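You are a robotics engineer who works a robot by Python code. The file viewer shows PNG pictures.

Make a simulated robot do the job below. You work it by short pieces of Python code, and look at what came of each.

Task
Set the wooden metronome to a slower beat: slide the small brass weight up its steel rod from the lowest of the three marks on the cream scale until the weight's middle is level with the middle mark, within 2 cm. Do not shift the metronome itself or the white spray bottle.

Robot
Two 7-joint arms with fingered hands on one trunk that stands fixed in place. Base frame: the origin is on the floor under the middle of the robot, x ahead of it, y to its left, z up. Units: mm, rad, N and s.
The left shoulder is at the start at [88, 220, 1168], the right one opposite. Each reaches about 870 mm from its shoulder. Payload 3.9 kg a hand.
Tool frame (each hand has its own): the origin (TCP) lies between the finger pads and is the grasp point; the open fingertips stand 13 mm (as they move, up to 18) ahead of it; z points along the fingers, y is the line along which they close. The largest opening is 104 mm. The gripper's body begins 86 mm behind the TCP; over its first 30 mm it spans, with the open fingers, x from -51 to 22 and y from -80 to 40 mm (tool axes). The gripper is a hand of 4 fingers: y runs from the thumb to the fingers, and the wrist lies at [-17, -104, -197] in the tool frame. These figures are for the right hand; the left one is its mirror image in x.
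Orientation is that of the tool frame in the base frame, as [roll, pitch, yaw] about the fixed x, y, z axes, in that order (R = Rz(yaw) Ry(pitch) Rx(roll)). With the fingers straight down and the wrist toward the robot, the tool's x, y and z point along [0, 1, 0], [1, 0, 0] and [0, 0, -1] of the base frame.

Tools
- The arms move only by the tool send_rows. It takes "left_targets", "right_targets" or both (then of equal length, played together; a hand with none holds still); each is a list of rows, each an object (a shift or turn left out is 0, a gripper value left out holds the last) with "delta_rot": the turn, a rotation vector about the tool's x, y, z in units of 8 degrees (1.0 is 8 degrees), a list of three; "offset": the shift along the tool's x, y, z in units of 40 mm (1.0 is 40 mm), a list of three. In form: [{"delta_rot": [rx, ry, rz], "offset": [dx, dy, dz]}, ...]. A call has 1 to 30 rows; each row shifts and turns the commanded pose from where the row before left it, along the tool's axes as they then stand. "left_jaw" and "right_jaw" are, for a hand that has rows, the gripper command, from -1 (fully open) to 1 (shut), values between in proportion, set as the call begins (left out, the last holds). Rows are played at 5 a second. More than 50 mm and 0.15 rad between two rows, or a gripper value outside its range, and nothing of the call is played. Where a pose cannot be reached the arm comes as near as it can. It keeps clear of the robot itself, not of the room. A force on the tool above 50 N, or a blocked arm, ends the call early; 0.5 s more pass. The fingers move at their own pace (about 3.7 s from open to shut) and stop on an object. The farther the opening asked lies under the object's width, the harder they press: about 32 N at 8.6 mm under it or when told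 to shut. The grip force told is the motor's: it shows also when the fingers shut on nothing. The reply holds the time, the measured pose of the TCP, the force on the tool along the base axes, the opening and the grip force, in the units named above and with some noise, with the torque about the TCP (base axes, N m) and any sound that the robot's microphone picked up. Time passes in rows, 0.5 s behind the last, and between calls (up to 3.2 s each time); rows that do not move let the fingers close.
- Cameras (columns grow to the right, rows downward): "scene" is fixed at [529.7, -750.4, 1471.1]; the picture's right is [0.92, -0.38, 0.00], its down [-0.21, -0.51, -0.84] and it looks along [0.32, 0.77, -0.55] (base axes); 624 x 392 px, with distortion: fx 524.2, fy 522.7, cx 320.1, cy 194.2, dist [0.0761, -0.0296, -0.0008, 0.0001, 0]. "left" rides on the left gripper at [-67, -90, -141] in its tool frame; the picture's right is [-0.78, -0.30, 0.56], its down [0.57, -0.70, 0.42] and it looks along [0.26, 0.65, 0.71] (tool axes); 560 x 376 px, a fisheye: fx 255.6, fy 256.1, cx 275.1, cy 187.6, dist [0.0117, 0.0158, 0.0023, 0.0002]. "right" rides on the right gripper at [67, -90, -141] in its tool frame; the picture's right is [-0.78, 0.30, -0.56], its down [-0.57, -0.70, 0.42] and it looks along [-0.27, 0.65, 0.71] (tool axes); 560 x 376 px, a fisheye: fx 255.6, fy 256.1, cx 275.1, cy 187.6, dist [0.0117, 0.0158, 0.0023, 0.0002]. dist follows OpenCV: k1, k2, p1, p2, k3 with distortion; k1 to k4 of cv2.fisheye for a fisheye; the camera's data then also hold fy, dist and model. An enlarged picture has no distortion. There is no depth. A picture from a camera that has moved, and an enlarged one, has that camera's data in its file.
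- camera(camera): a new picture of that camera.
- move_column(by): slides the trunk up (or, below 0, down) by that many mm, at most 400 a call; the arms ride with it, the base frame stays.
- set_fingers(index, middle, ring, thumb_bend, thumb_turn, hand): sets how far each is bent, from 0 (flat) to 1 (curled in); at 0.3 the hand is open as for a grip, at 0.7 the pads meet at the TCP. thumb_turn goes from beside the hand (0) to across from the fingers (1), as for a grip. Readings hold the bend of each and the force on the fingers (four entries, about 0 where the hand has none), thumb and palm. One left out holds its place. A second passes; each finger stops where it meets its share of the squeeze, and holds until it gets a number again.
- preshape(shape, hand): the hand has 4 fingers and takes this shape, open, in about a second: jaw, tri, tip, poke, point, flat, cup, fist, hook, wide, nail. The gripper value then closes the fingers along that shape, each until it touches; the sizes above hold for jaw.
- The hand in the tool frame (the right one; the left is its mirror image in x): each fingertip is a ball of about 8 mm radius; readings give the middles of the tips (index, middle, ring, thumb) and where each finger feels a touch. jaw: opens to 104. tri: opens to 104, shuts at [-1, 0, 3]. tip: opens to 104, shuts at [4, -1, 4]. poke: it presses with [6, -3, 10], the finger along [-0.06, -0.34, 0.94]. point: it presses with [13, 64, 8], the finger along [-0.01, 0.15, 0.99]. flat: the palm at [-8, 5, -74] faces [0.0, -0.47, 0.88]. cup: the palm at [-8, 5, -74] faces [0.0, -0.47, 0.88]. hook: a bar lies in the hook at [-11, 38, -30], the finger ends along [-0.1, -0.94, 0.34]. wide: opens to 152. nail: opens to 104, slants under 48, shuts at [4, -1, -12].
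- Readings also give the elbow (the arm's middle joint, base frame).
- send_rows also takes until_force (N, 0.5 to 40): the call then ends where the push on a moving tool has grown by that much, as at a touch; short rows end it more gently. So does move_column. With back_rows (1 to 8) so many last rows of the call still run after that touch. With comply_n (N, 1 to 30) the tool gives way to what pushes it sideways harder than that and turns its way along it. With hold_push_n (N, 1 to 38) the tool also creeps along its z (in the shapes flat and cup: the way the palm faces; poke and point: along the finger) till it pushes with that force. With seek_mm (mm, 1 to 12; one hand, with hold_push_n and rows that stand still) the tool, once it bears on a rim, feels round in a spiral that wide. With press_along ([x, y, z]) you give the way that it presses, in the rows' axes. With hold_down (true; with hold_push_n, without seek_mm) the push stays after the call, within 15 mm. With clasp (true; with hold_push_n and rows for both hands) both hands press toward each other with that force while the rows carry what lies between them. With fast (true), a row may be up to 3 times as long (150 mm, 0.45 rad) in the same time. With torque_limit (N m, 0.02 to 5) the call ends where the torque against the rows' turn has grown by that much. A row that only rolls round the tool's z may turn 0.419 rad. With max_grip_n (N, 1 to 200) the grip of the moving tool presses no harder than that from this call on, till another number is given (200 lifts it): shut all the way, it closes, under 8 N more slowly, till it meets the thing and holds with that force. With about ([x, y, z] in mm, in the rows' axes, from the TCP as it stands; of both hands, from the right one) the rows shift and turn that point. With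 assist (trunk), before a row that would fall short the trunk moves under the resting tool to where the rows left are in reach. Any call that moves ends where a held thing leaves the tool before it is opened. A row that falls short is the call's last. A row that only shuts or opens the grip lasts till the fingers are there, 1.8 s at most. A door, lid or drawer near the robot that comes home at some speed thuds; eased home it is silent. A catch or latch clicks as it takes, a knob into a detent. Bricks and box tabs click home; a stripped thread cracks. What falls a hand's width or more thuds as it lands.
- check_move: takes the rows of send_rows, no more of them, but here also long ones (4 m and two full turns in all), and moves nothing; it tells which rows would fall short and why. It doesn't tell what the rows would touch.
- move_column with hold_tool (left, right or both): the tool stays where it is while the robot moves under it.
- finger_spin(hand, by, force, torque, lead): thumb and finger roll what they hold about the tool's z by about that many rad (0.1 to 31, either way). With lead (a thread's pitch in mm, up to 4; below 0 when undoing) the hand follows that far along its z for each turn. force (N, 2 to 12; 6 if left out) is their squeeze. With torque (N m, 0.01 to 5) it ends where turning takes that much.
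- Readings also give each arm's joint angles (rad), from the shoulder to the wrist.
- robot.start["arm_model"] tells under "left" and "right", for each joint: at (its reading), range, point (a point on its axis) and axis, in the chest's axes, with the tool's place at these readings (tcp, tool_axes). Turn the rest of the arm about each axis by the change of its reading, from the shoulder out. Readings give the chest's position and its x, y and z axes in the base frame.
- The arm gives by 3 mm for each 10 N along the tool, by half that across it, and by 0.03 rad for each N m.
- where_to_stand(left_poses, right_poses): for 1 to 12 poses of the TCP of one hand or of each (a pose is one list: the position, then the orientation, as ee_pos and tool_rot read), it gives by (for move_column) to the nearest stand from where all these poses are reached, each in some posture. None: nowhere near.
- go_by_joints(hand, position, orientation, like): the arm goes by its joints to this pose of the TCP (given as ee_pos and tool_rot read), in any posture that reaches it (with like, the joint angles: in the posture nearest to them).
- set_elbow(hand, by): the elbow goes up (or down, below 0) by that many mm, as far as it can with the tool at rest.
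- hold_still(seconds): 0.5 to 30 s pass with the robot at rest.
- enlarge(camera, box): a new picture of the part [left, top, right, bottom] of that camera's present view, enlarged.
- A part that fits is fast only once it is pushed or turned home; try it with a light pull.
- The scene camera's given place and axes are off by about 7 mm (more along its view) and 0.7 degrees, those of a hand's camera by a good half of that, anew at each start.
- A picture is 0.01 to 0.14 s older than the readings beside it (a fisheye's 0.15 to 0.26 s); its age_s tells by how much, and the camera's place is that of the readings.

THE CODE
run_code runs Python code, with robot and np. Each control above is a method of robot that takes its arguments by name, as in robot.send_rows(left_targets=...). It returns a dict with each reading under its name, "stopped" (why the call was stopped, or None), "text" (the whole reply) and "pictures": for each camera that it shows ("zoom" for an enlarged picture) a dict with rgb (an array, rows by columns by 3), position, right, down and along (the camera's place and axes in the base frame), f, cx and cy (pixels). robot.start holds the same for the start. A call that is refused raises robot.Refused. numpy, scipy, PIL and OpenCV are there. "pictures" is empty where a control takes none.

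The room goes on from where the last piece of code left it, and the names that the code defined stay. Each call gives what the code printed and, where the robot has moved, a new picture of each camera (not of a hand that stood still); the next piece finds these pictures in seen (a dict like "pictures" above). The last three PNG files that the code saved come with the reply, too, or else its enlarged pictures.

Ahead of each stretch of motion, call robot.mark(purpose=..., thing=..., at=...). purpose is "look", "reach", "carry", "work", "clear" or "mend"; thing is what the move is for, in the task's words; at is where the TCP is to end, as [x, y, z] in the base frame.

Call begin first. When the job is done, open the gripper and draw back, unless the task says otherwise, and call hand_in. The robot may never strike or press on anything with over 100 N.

Request:
begin()

```text
The code runs in /workdir/runs/start0.
time_s: 0.0
left_ee_pos: [577.3, 184.3, 1134.8]
left_tool_rot: [-3.141, 0.001, 1.569]
left_wrist_force: [0.1, -0.1, -0.1]
left_moment: [0.0, 0.02, -0.03]
left_finger_gap: 103.4
left_gripper_force: 0.2
left_shape: jaw
left_bend: [0.3, 0.3, 0.3, 0.3, 0.98]
left_finger forces: [0.0, 0.0, 0.0, 0.1, 0.0, 0.1]
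left_fingertips: [[-11.6, 58.9, 3.0], [11.6, 60.1, 3.8], [35.2, 59.8, -0.7], [0.5, -60.5, 0.5]]
left_joint angles: [1.044, 1.103, -0.52, 2.08, 1.103, -1.712, 0.977]
left_elbow: [284.6, 432.1, 1145.9]
right_ee_pos: [517.5, -348.9, 1063.0]
right_tool_rot: [-3.141, -0.001, 1.571]
right_wrist_force: [1.0, -0.7, 0.8]
right_moment: [-0.01, 0.02, 0.02]
right_finger_gap: 104.0
right_gripper_force: 0.1
right_shape: jaw
right_bend: [0.3, 0.3, 0.3, 0.3, 0.98]
right_finger forces: [0.1, 0.1, 0.1, 0.1, 0.0, 0.1]
right_fingertips: [[12.6, 59.3, 2.6], [-11.8, 59.8, 4.6], [-35.0, 59.1, -0.3], [-0.5, -59.9, 0.8]]
right_joint angles: [0.11, 1.717, 0.124, 1.859, -1.585, 1.138, -2.77]
right_elbow: [103.2, -507.2, 1209.5]
trunk travel left (down, up): [-611.0, 329.0]
chest position: [0.1, -0.7, 1158.9]
chest axes: [[1.0, -0.0002, -0.0002], [0.0002, 1.0, 0.0001], [0.0002, -0.0001, 1.0]]
at 0 s; pictures: scene, right, left
```

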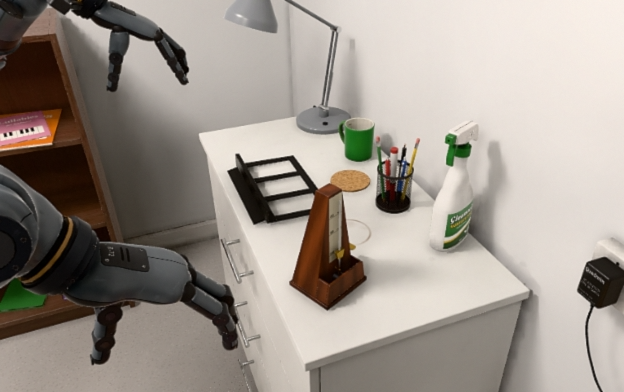

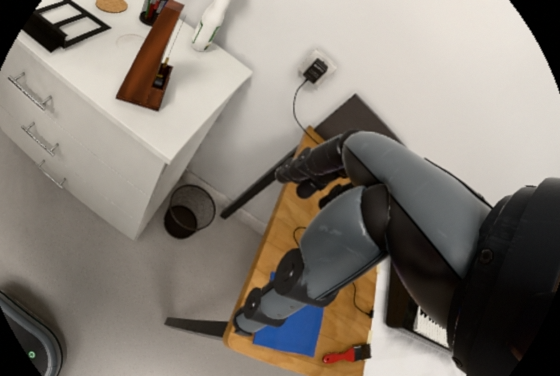

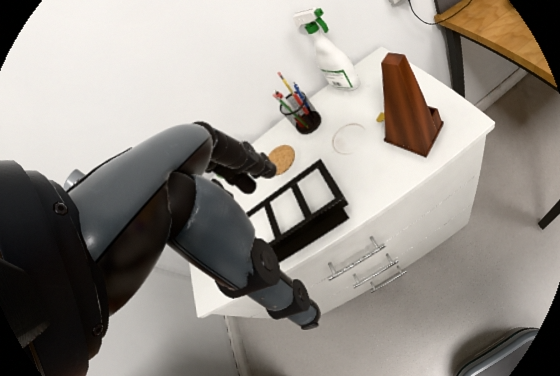

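```python
from PIL import Image
import cv2, json
print(robot.start.keys())
for k,p in robot.start['pictures'].items():
    print(k,{a:b for a,b in p.items() if a!='rgb'})
print(robot.start['arm_model'])
z1=robot.enlarge(camera='scene',box=[270,175,400,315])
z2=robot.enlarge(camera='right',box=[100,0,220,120])
z3=robot.enlarge(camera='left',box=[350,40,470,165])
for z in (z1,z2,z3):
    print({a:(b if a!='rgb' else b.shape) for a,b in z['pictures']['zoom'].items()})
```

```text
dict_keys(['stopped', 'text', 'time_s', 'left_ee_pos', 'left_tool_rot', 'left_wrist_force', 'left_moment', 'left_finger_gap', 'left_gripper_force', 'left_shape', 'left_bend', 'left_finger forces', 'left_fingertips', 'left_joint angles', 'left_elbow', 'right_ee_pos', 'right_tool_rot', 'right_wrist_force', 'right_moment', 'right_finger_gap', 'right_gripper_force', 'right_shape', 'right_bend', 'right_finger forces', 'right_fingertips', 'right_joint angles', 'right_elbow', 'trunk travel left (down, up)', 'chest position', 'chest axes', 'pictures', 'arm_model'])
scene {'position': array([ 529.7, -750.4, 1471.1]), 'right': array([ 0.923 , -0.3849,  0.    ]), 'down': array([-0.2113, -0.5067, -0.8358]), 'along': array([ 0.3217,  0.7715, -0.549 ]), 'f': 524.2, 'cx': 320.1, 'cy': 194.2, 'fy': 522.7, 'dist': array([ 0.0761, -0.0296, -0.0008,  0.0001,  0.    ]), 'model': 'radial', 'age_s': 0.057}
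right {'position': array([ 427.9, -281.2, 1203.9]), 'right': array([ 0.2961, -0.7749,  0.5584]), 'down': array([-0.7016, -0.5732, -0.4233]), 'along': array([ 0.6481, -0.2665, -0.7134]), 'f': 255.6, 'cx': 275.1, 'cy': 187.6, 'fy': 256.1, 'dist': array([0.0117, 0.0158, 0.0023, 0.0002]), 'model': 'fisheye', 'age_s': 0.188}
left {'position': array([ 487.1,  118.8, 1275.8]), 'right': array([-0.2976, -0.7763, -0.5557]), 'down': array([-0.7003,  0.5731, -0.4257]), 'along': array([ 0.6489,  0.2624, -0.7142]), 'f': 255.6, 'cx': 275.1, 'cy': 187.6, 'fy': 256.1, 'dist': array([0.0117, 0.0158, 0.0023, 0.0002]), 'model': 'fisheye', 'age_s': 0.221}
{'left': {'at': [1.04423, 1.10252, -0.52011, 2.07956, 1.1034, -1.71182, 0.97669], 'range': [[-1.15192, 2.96706], [-0.40143, 2.56563], [-2.56563, 2.56563], [0.03491, 2.51327], [-2.86234, 2.86234], [-2.00713, 2.00713], [-3.00197, 3.00197]], 'point': [[69.8, 153.6, 0.1], [87.6, 220.1, 9.8], [139.7, 288.6, -0.7], [283.5, 433.7, -12.0], [349.0, 357.6, 39.9], [472.7, 202.0, 174.0], [505.8, 201.9, 130.1]], 'axis': [[0.0, -0.9554, -0.2955], [0.5025, -0.2554, 0.826], [-0.6008, -0.7902, 0.1211], [0.2898, -0.3565, -0.8882], [-0.358, 0.8203, -0.446], [-0.6619, -0.5599, -0.4985], [-0.6018, 0.0003, 0.7987]], 'slides': [False, False, False, False, False, False, False], 'tcp': [577.1, 185.1, -22.6], 'tool_axes': [[0.0001, 1.0, -0.0003], [1.0, -0.0001, -0.0001], [-0.0001, -0.0003, -1.0]]}, 'right': {'at': [0.10926, 1.71775, 0.12444, 1.85912, -1.58424, 1.1383, -2.77054], 'range': [[-1.15192, 2.96706], [-0.40143, 2.56563], [-2.56563, 2.56563], [0.03491, 2.51327], [-2.86234, 2.86234], [-2.00713, 2.00713], [-3.00197, 3.00197]], 'point': [[69.8, -153.5, 0.1], [72.0, -222.9, 0.2], [73.5, -308.7, 13.0], [105.8, -507.4, 49.5], [215.8, -499.4, 74.7], [413.0, -365.7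, 101.7], [446.1, -365.7, 57.8]], 'axis': [[0.0, -0.9553, 0.2956], [-0.994, -0.0322, -0.1044], [0.0166, -0.9889, 0.1473], [-0.2305, 0.1396, 0.963], [0.9281, 0.3291, 0.1745], [-0.2894, 0.932, -0.2183], [0.6019, -0.0001, -0.7986]], 'slides': [False, False, False, False, False, False, False], 'tcp': [517.5, -349.0, -94.9], 'tool_axes': [[0.0002, 1.0, 0.0], [1.0, -0.0002, 0.0001], [0.0001, 0.0, -1.0]]}}
{'position': array([ 529.7, -750.4, 1471.1]), 'right': array([ 0.923 , -0.3849,  0.    ]), 'down': array([-0.2113, -0.5067, -0.8358]), 'along': array([ 0.3217,  0.7715, -0.549 ]), 'f': 1453.9, 'cx': 270.7, 'cy': 53.4, 'age_s': 0.057, 'rgb': (388, 624, 3)}
{'position': array([ 427.9, -281.2, 1203.9]), 'right': array([ 0.2961, -0.7749,  0.5584]), 'down': array([-0.7016, -0.5732, -0.4233]), 'along': array([ 0.6481, -0.2665, -0.7134]), 'f': 695.1, 'cx': 708.4, 'cy': 750.2, 'age_s': 0.188, 'rgb': (560, 560, 3)}
{'position': array([ 487.1,  118.8, 1275.8]), 'right': array([-0.2976, -0.7763, -0.5557]), 'down': array([-0.7003,  0.5731, -0.4257]), 'along': array([ 0.6489,  0.2624, -0.7142]), 'f': 722.0, 'cx': -218.2, 'cy': 606.7, 'age_s': 0.221, 'rgb': (560, 560, 3)}
at 0 s; pictures: 002_zoom.png, 003_zoom.png, 004_zoom.png
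```

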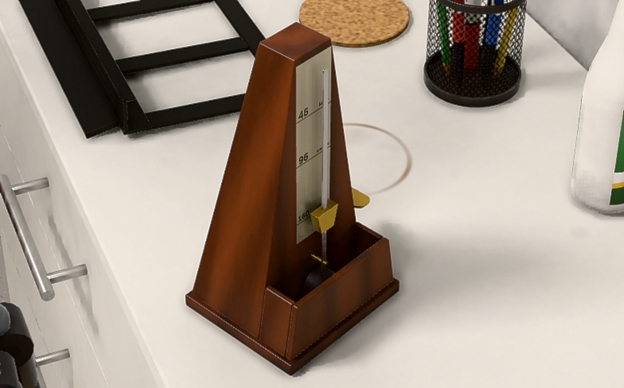

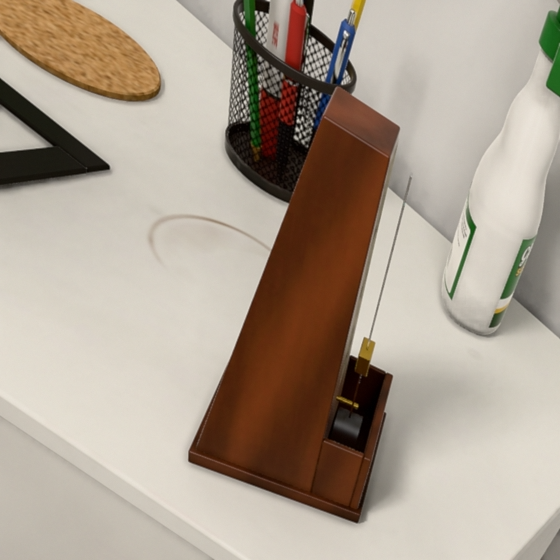

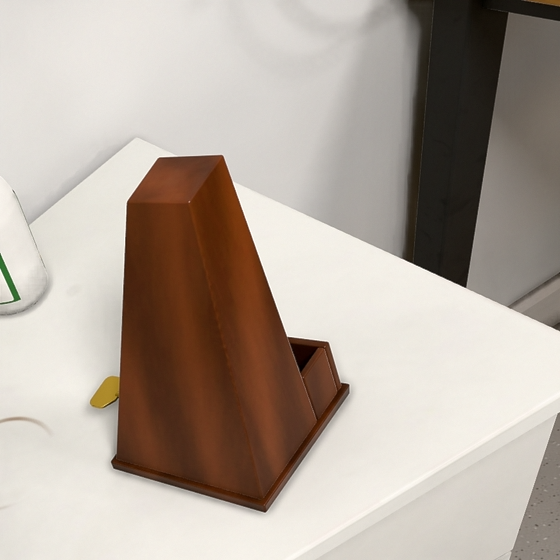

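```python
Z1=z1['pictures']['zoom'];Z2=z2['pictures']['zoom'];Z3=z3['pictures']['zoom']
def zoom(cam,box,name=None,scale=1):
    z=robot.enlarge(camera=cam,box=box)['pictures']['zoom']
    if name:
        im=Image.fromarray(z['rgb'])
        if scale!=1: im=im.resize((int(im.width*scale),int(im.height*scale)),Image.BICUBIC)
        im.save(name)
    print(name,z['rgb'].shape,z['f'],z['cx'],z['cy'])
    return z
A=zoom('scene',[285,215,389,280],'a.png',2)
B=zoom('scene',[285,180,389,245],'b.png',2)
C=zoom('right',[135,15,215,95],'c.png',2)
```

```text
a.png (388, 624, 3) 3129.6 211.1 -124.4
b.png (388, 624, 3) 3125.7 211.3 84.7
c.png (560, 560, 3) 1109.7 819.7 986.6
at 0 s; pictures: a.png, b.png, c.png
```

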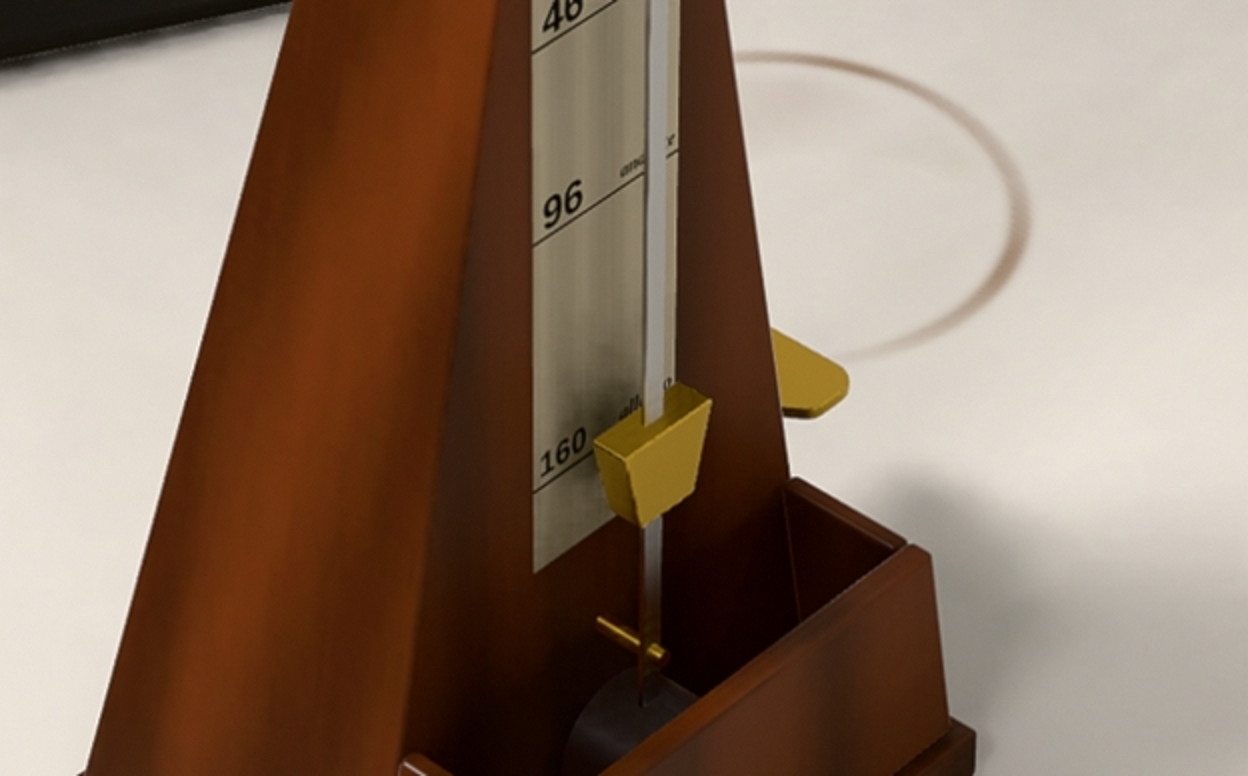

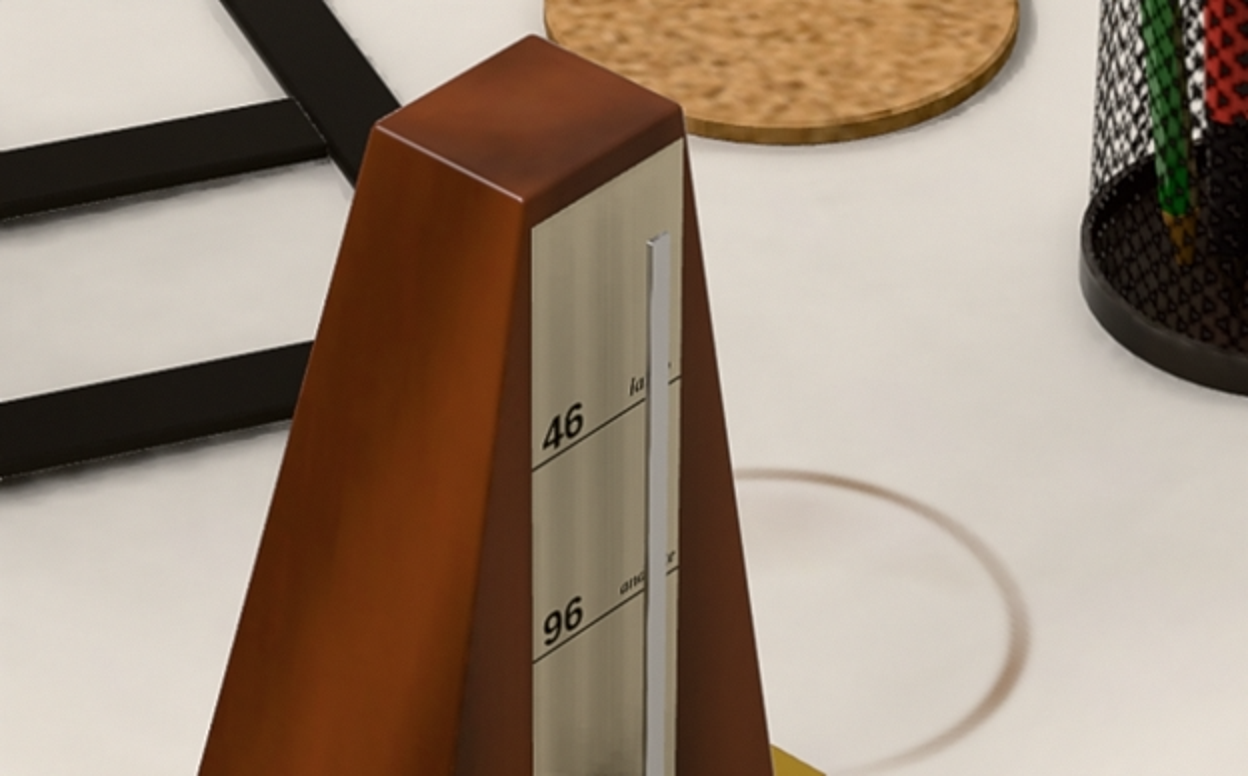

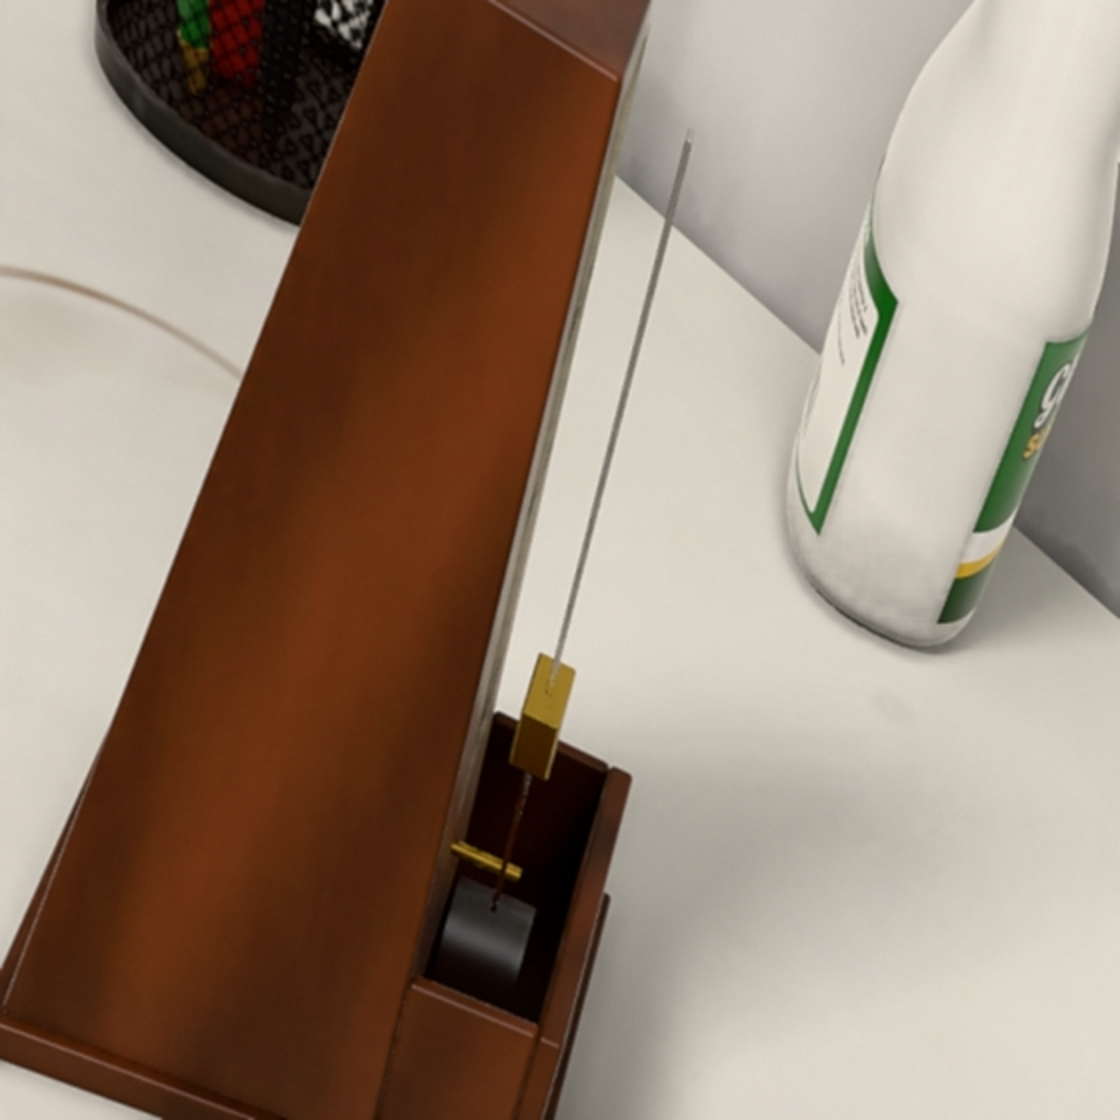

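```python
np.set_printoptions(precision=2,suppress=True,linewidth=150)
def ray(P,u,v,s=1):
    u=(u+0.5)/s-0.5; v=(v+0.5)/s-0.5
    d=P['along']+P['right']*(u-P['cx'])/P['f']+P['down']*(v-P['cy'])/P.get('fy',P['f'])
    return np.array(P['position']),d/np.linalg.norm(d)
def tri(rs):
    M=np.zeros((3,3));b=np.zeros(3)
    for o,d in rs:
        Q=np.eye(3)-np.outer(d,d);M+=Q;b+=Q@o
    p=np.linalg.solve(M,b)
    return p,np.array([np.linalg.norm(np.cross(p-o,d)) for o,d in rs])
obs={
'tFL':[(B,523,202,2),(C,617,79,2),(Z3,223,155,1)],
'tFR':[(B,681,105,2),(Z2,400,128,1),(Z3,159,158,1)],
'tBL':[(B,376,126,2),(Z2,324,117,1),(Z3,190,203,1)],
'tBR':[(B,532,34,2),(Z2,338,87,1),(Z3,128,203,1)],
'rodtop':[(B,658,237,2),(C,689,135,2)],
'wTFL':[(A,627,458,2),(C,562,727,2)],
'wTBL':[(A,594,440,2),(C,524,716,2)],
'wTFR':[(A,712,401,2),(C,576,670,2)],
'wTBR':[(A,679,382,2),(C,540,654,2)],
'wBFL':[(A,641,527,2),(C,546,779,2)],
'wBBL':[(A,609,510,2),(C,511,762,2)],
'piv':[(A,660,656,2),(C,519,873,2)],
'piv0':[(A,600,622,2),(C,454,848,2)],
'boxFR':[(A,928,550,2),(C,630,776,2)],
'boxBR':[(A,795,478,2),(C,499,713,2)],
'baseFL':[(Z1,291,375,1),(Z2,358,522,1),(Z3,349,393,1)],
'baseBL':[(Z1,186,304,1),(Z2,189,461,1),(Z3,266,512,1)],
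'boxFL':[(Z1,295,306,1),(Z2,372,457,1),(Z3,328,343,1)],
}
PT={}
for k,o in obs.items():
    p,e=tri([ray(*a) for a in o]);PT[k]=p;print(k,p,e, tri([ray(*a) for a in o[:2]])[0])
```

```text
tFL [816.88 -84.78 990.83] [5.1  6.04 3.63] [827.17 -73.62 982.79]
tFR [847.6  -71.06 990.66] [4.79 5.7  3.57] [857.8  -60.34 983.44]
tBL [805.29 -58.25 990.19] [5.39 6.05 3.78] [815.98 -45.82 981.91]
tBR [835.65 -44.26 990.2 ] [5.24 6.09 3.78] [846.47 -32.05 982.54]
rodtop [847.08 -76.57 973.22] [1.94 1.94] [847.08 -76.57 973.22]
wTFL [842.02 -82.3  859.18] [0.44 0.44] [842.02 -82.3  859.18]
wTBL [839.43 -75.63 857.83] [0.05 0.05] [839.43 -75.63 857.83]
wTFR [860.42 -73.42 858.18] [0.7 0.7] [860.42 -73.42 858.18]
wTBR [857.82 -66.86 857.67] [0.57 0.57] [857.82 -66.86 857.67]
wBFL [845.75 -79.93 842.26] [0.3 0.3] [845.75 -79.93 842.26]
wBBL [843.27 -73.54 841.8 ] [0.55 0.55] [843.27 -73.54 841.8 ]
piv [851.12 -76.66 811.15] [0.04 0.04] [851.12 -76.66 811.15]
piv0 [846.25 -64.37 809.74] [0.1 0.1] [846.25 -64.37 809.74]
boxFR [900.58 -71.6  812.41] [0.14 0.14] [900.58 -71.6  812.41]
boxBR [889.72 -45.13 811.09] [0.36 0.36] [889.72 -45.13 811.09]
baseFL [ 795.14 -130.24  776.16] [7.02 5.84 5.44] [ 807.41 -118.31  760.21]
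baseBL [754.13 -39.68 775.41] [8.05 6.82 5.4 ] [768.6  -19.89 753.13]
boxFL [ 802.   -122.83  828.79] [5.7  4.89 4.95] [ 812.55 -112.9   817.29]
at 0 s; pictures: none, as the robot has not moved
```

```python
from scipy.spatial.transform import Rotation as Rot
from PIL import ImageDraw
def RM(rpy): return Rot.from_euler('xyz',rpy).as_matrix()
def proj(P,X):
    d=np.array(X)-P['position'];x=d@P['right'];y=d@P['down'];z=d@P['along']
    return np.array([P['cx']+P['f']*x/z,P['cy']+P.get('fy',P['f'])*y/z]),z
def tips(r,h):
    R=RM(r[h+'_tool_rot']);return np.array(r[h+'_ee_pos'])+np.array(r[h+'_fingertips'])@R.T
S=robot.start
def show(P,name,s=2,balls=[],pts=[],rad=8):
    im=Image.fromarray(P['rgb']);im=im.resize((int(im.width*s),int(im.height*s)),Image.BICUBIC);d=ImageDraw.Draw(im)
    for X in balls:
        uv,z=proj(P,X);uv=(uv+.5)*s-.5;r=rad*P['f']/z*s
        d.ellipse([uv[0]-r,uv[1]-r,uv[0]+r,uv[1]+r],outline=(255,0,0))
    for X in pts:
        uv,z=proj(P,X);uv=(uv+.5)*s-.5;r=3
        d.ellipse([uv[0]-r,uv[1]-r,uv[0]+r,uv[1]+r],outline=(0,255,0))
    im.save(name)
D=zoom('scene',[85,20,205,100]);show(D,'a.png',2,tips(S,'left'))
E=zoom('scene',[75,265,255,378]);show(E,'b.png',2,tips(S,'right'))
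F=zoom('scene',[180,100,560,392],'c.png',2)
```

```text
None (388, 624, 3) 2552.2 1152.2 840.5
None (388, 624, 3) 1806.4 838.9 -241.4
c.png (388, 624, 3) 700.5 247.0 125.7
at 0 s; pictures: a.png, b.png, c.png
```

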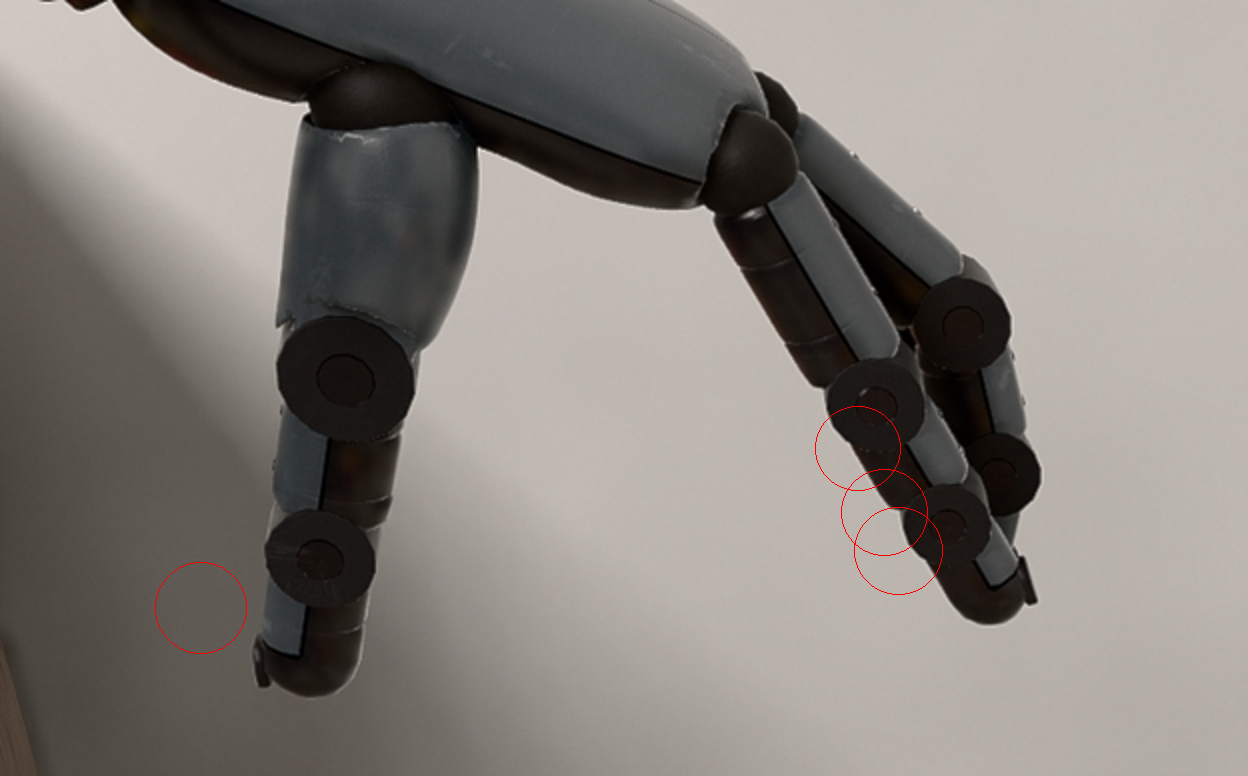

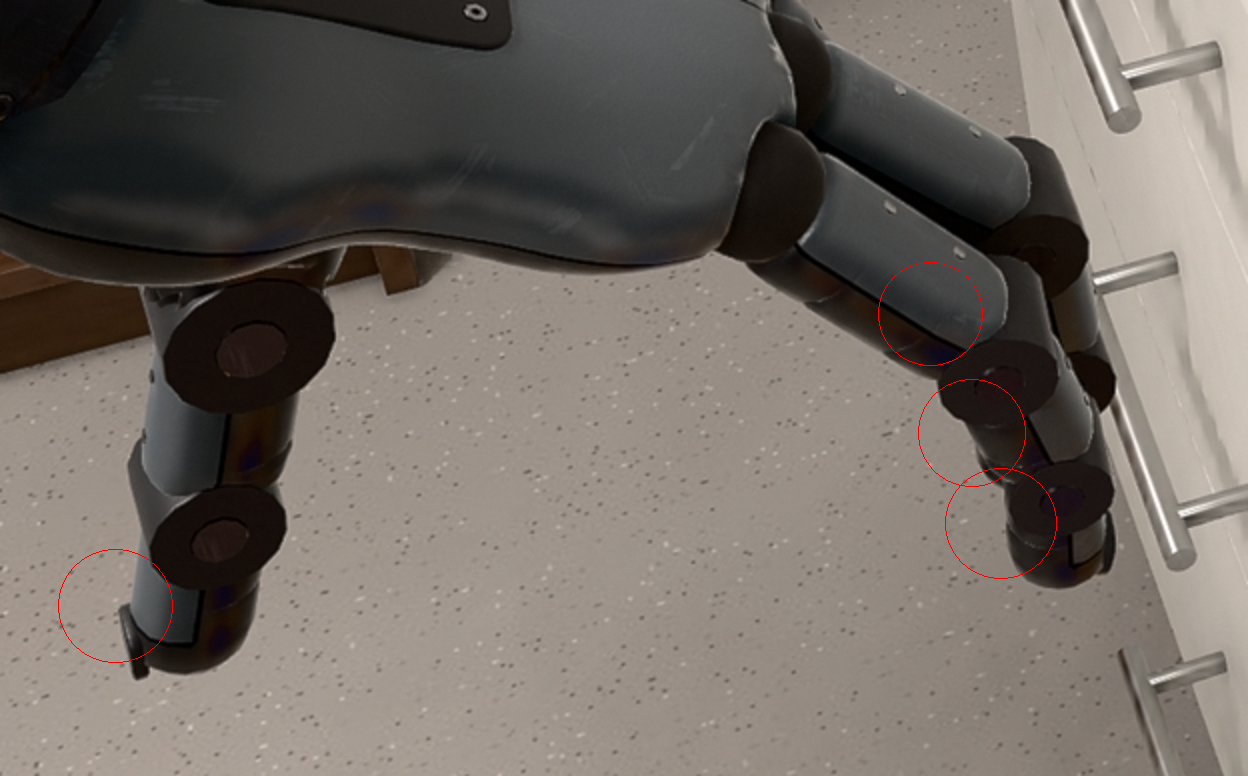

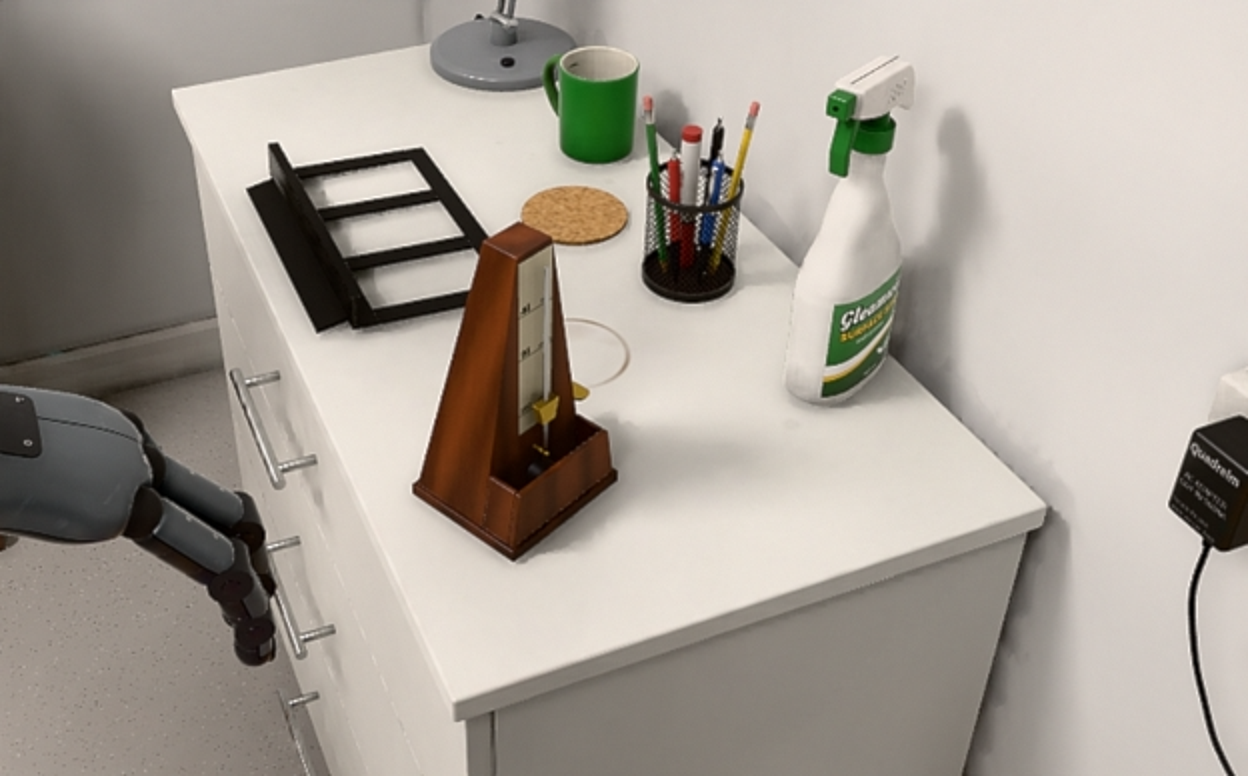

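```python
G=zoom('right',[210,130,370,350]);show(G,'a.png',2,tips(S,'right'))
H=zoom('left',[210,130,370,350]);show(H,'b.png',2,tips(S,'left'))
I=zoom('right',[140,40,340,190],'c.png',2)
```

```text
None (560, 560, 3) 556.2 238.2 133.1
None (560, 560, 3) 556.2 238.2 133.1
c.png (560, 560, 3) 589.9 388.0 488.3
at 0 s; pictures: a.png, b.png, c.png
```

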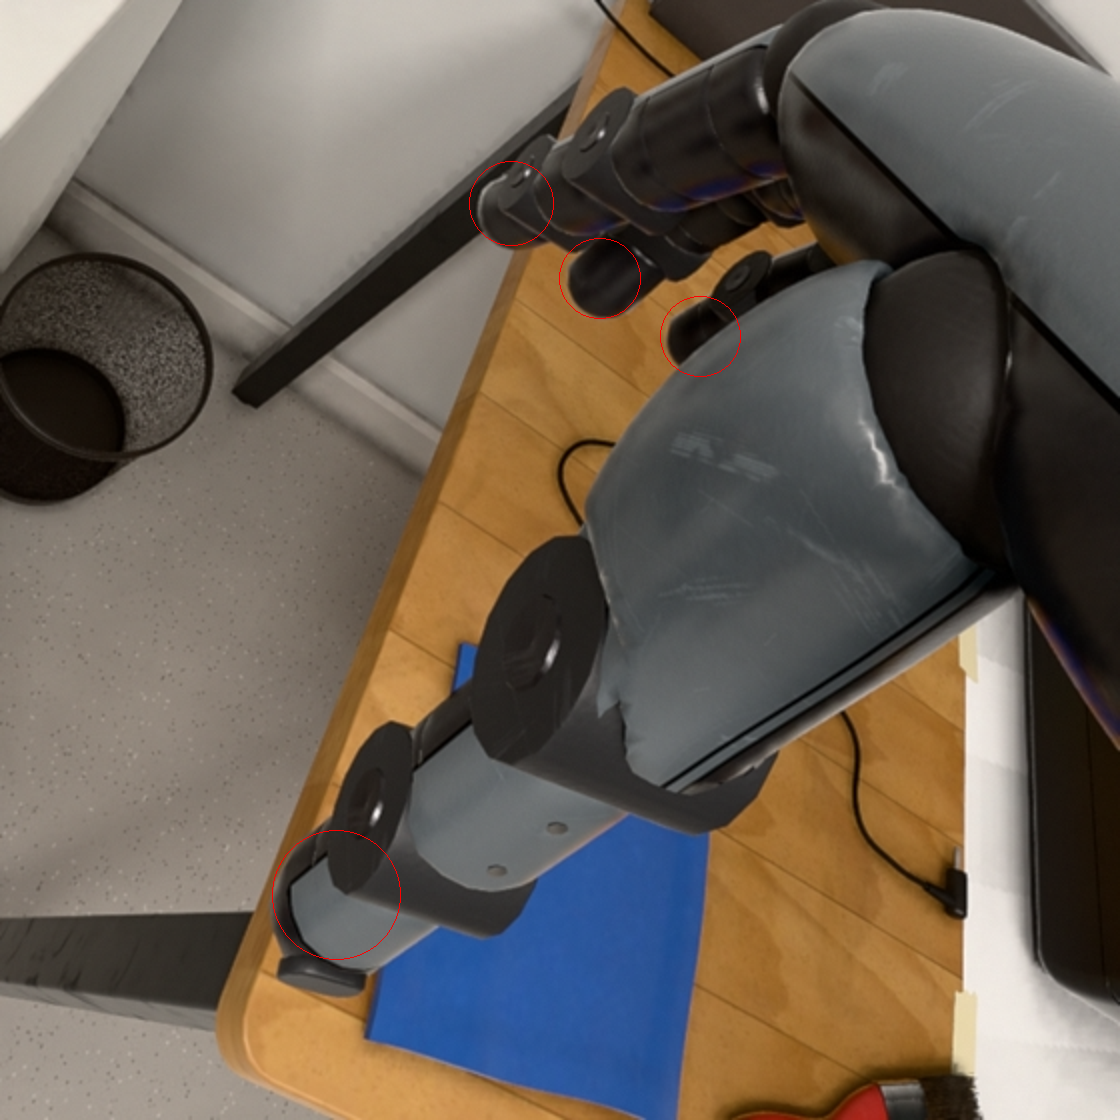

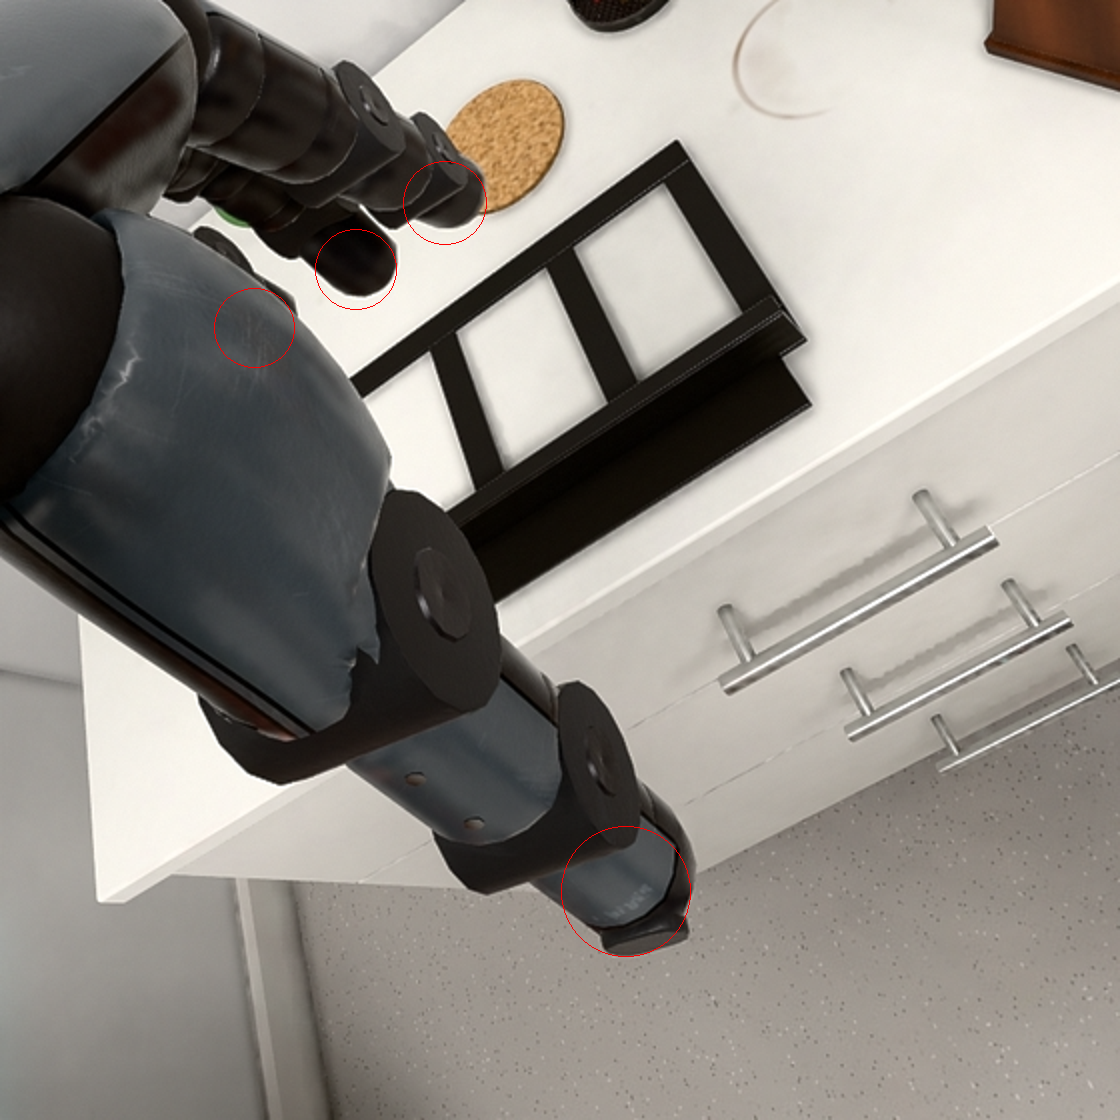

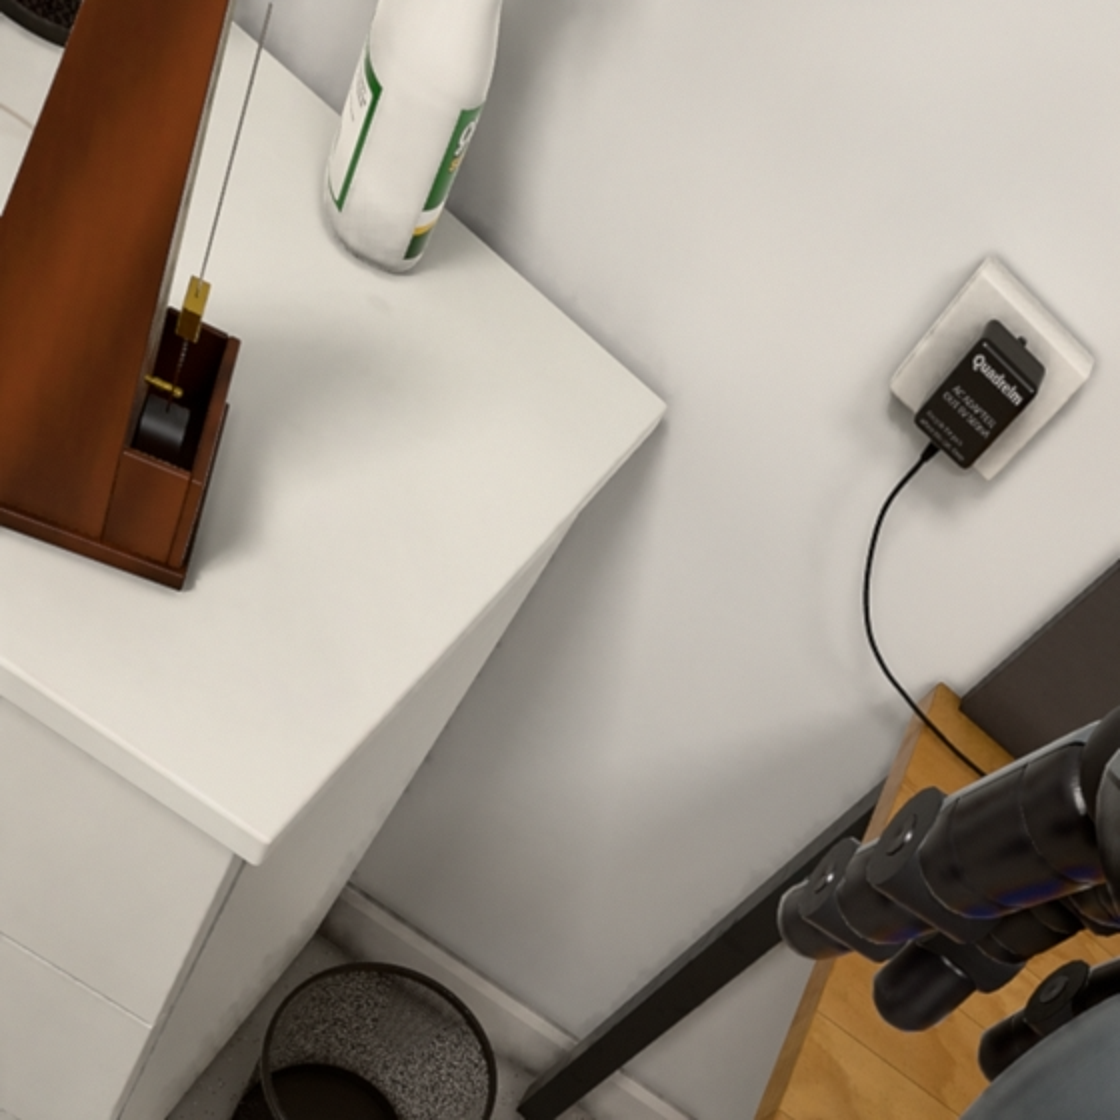

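```python
J=zoom('left',[270,0,510,170],'a.png',2)
K=zoom('left',[180,140,420,330],'b.png',2)
L=zoom('right',[10,0,140,130],'c.png',2)
```

```text
a.png (560, 560, 3) 258.2 6.1 553.6
b.png (560, 560, 3) 488.8 212.4 160.7
c.png (560, 560, 3) 295.9 634.3 634.3
at 0 s; pictures: a.png, b.png, c.png
```

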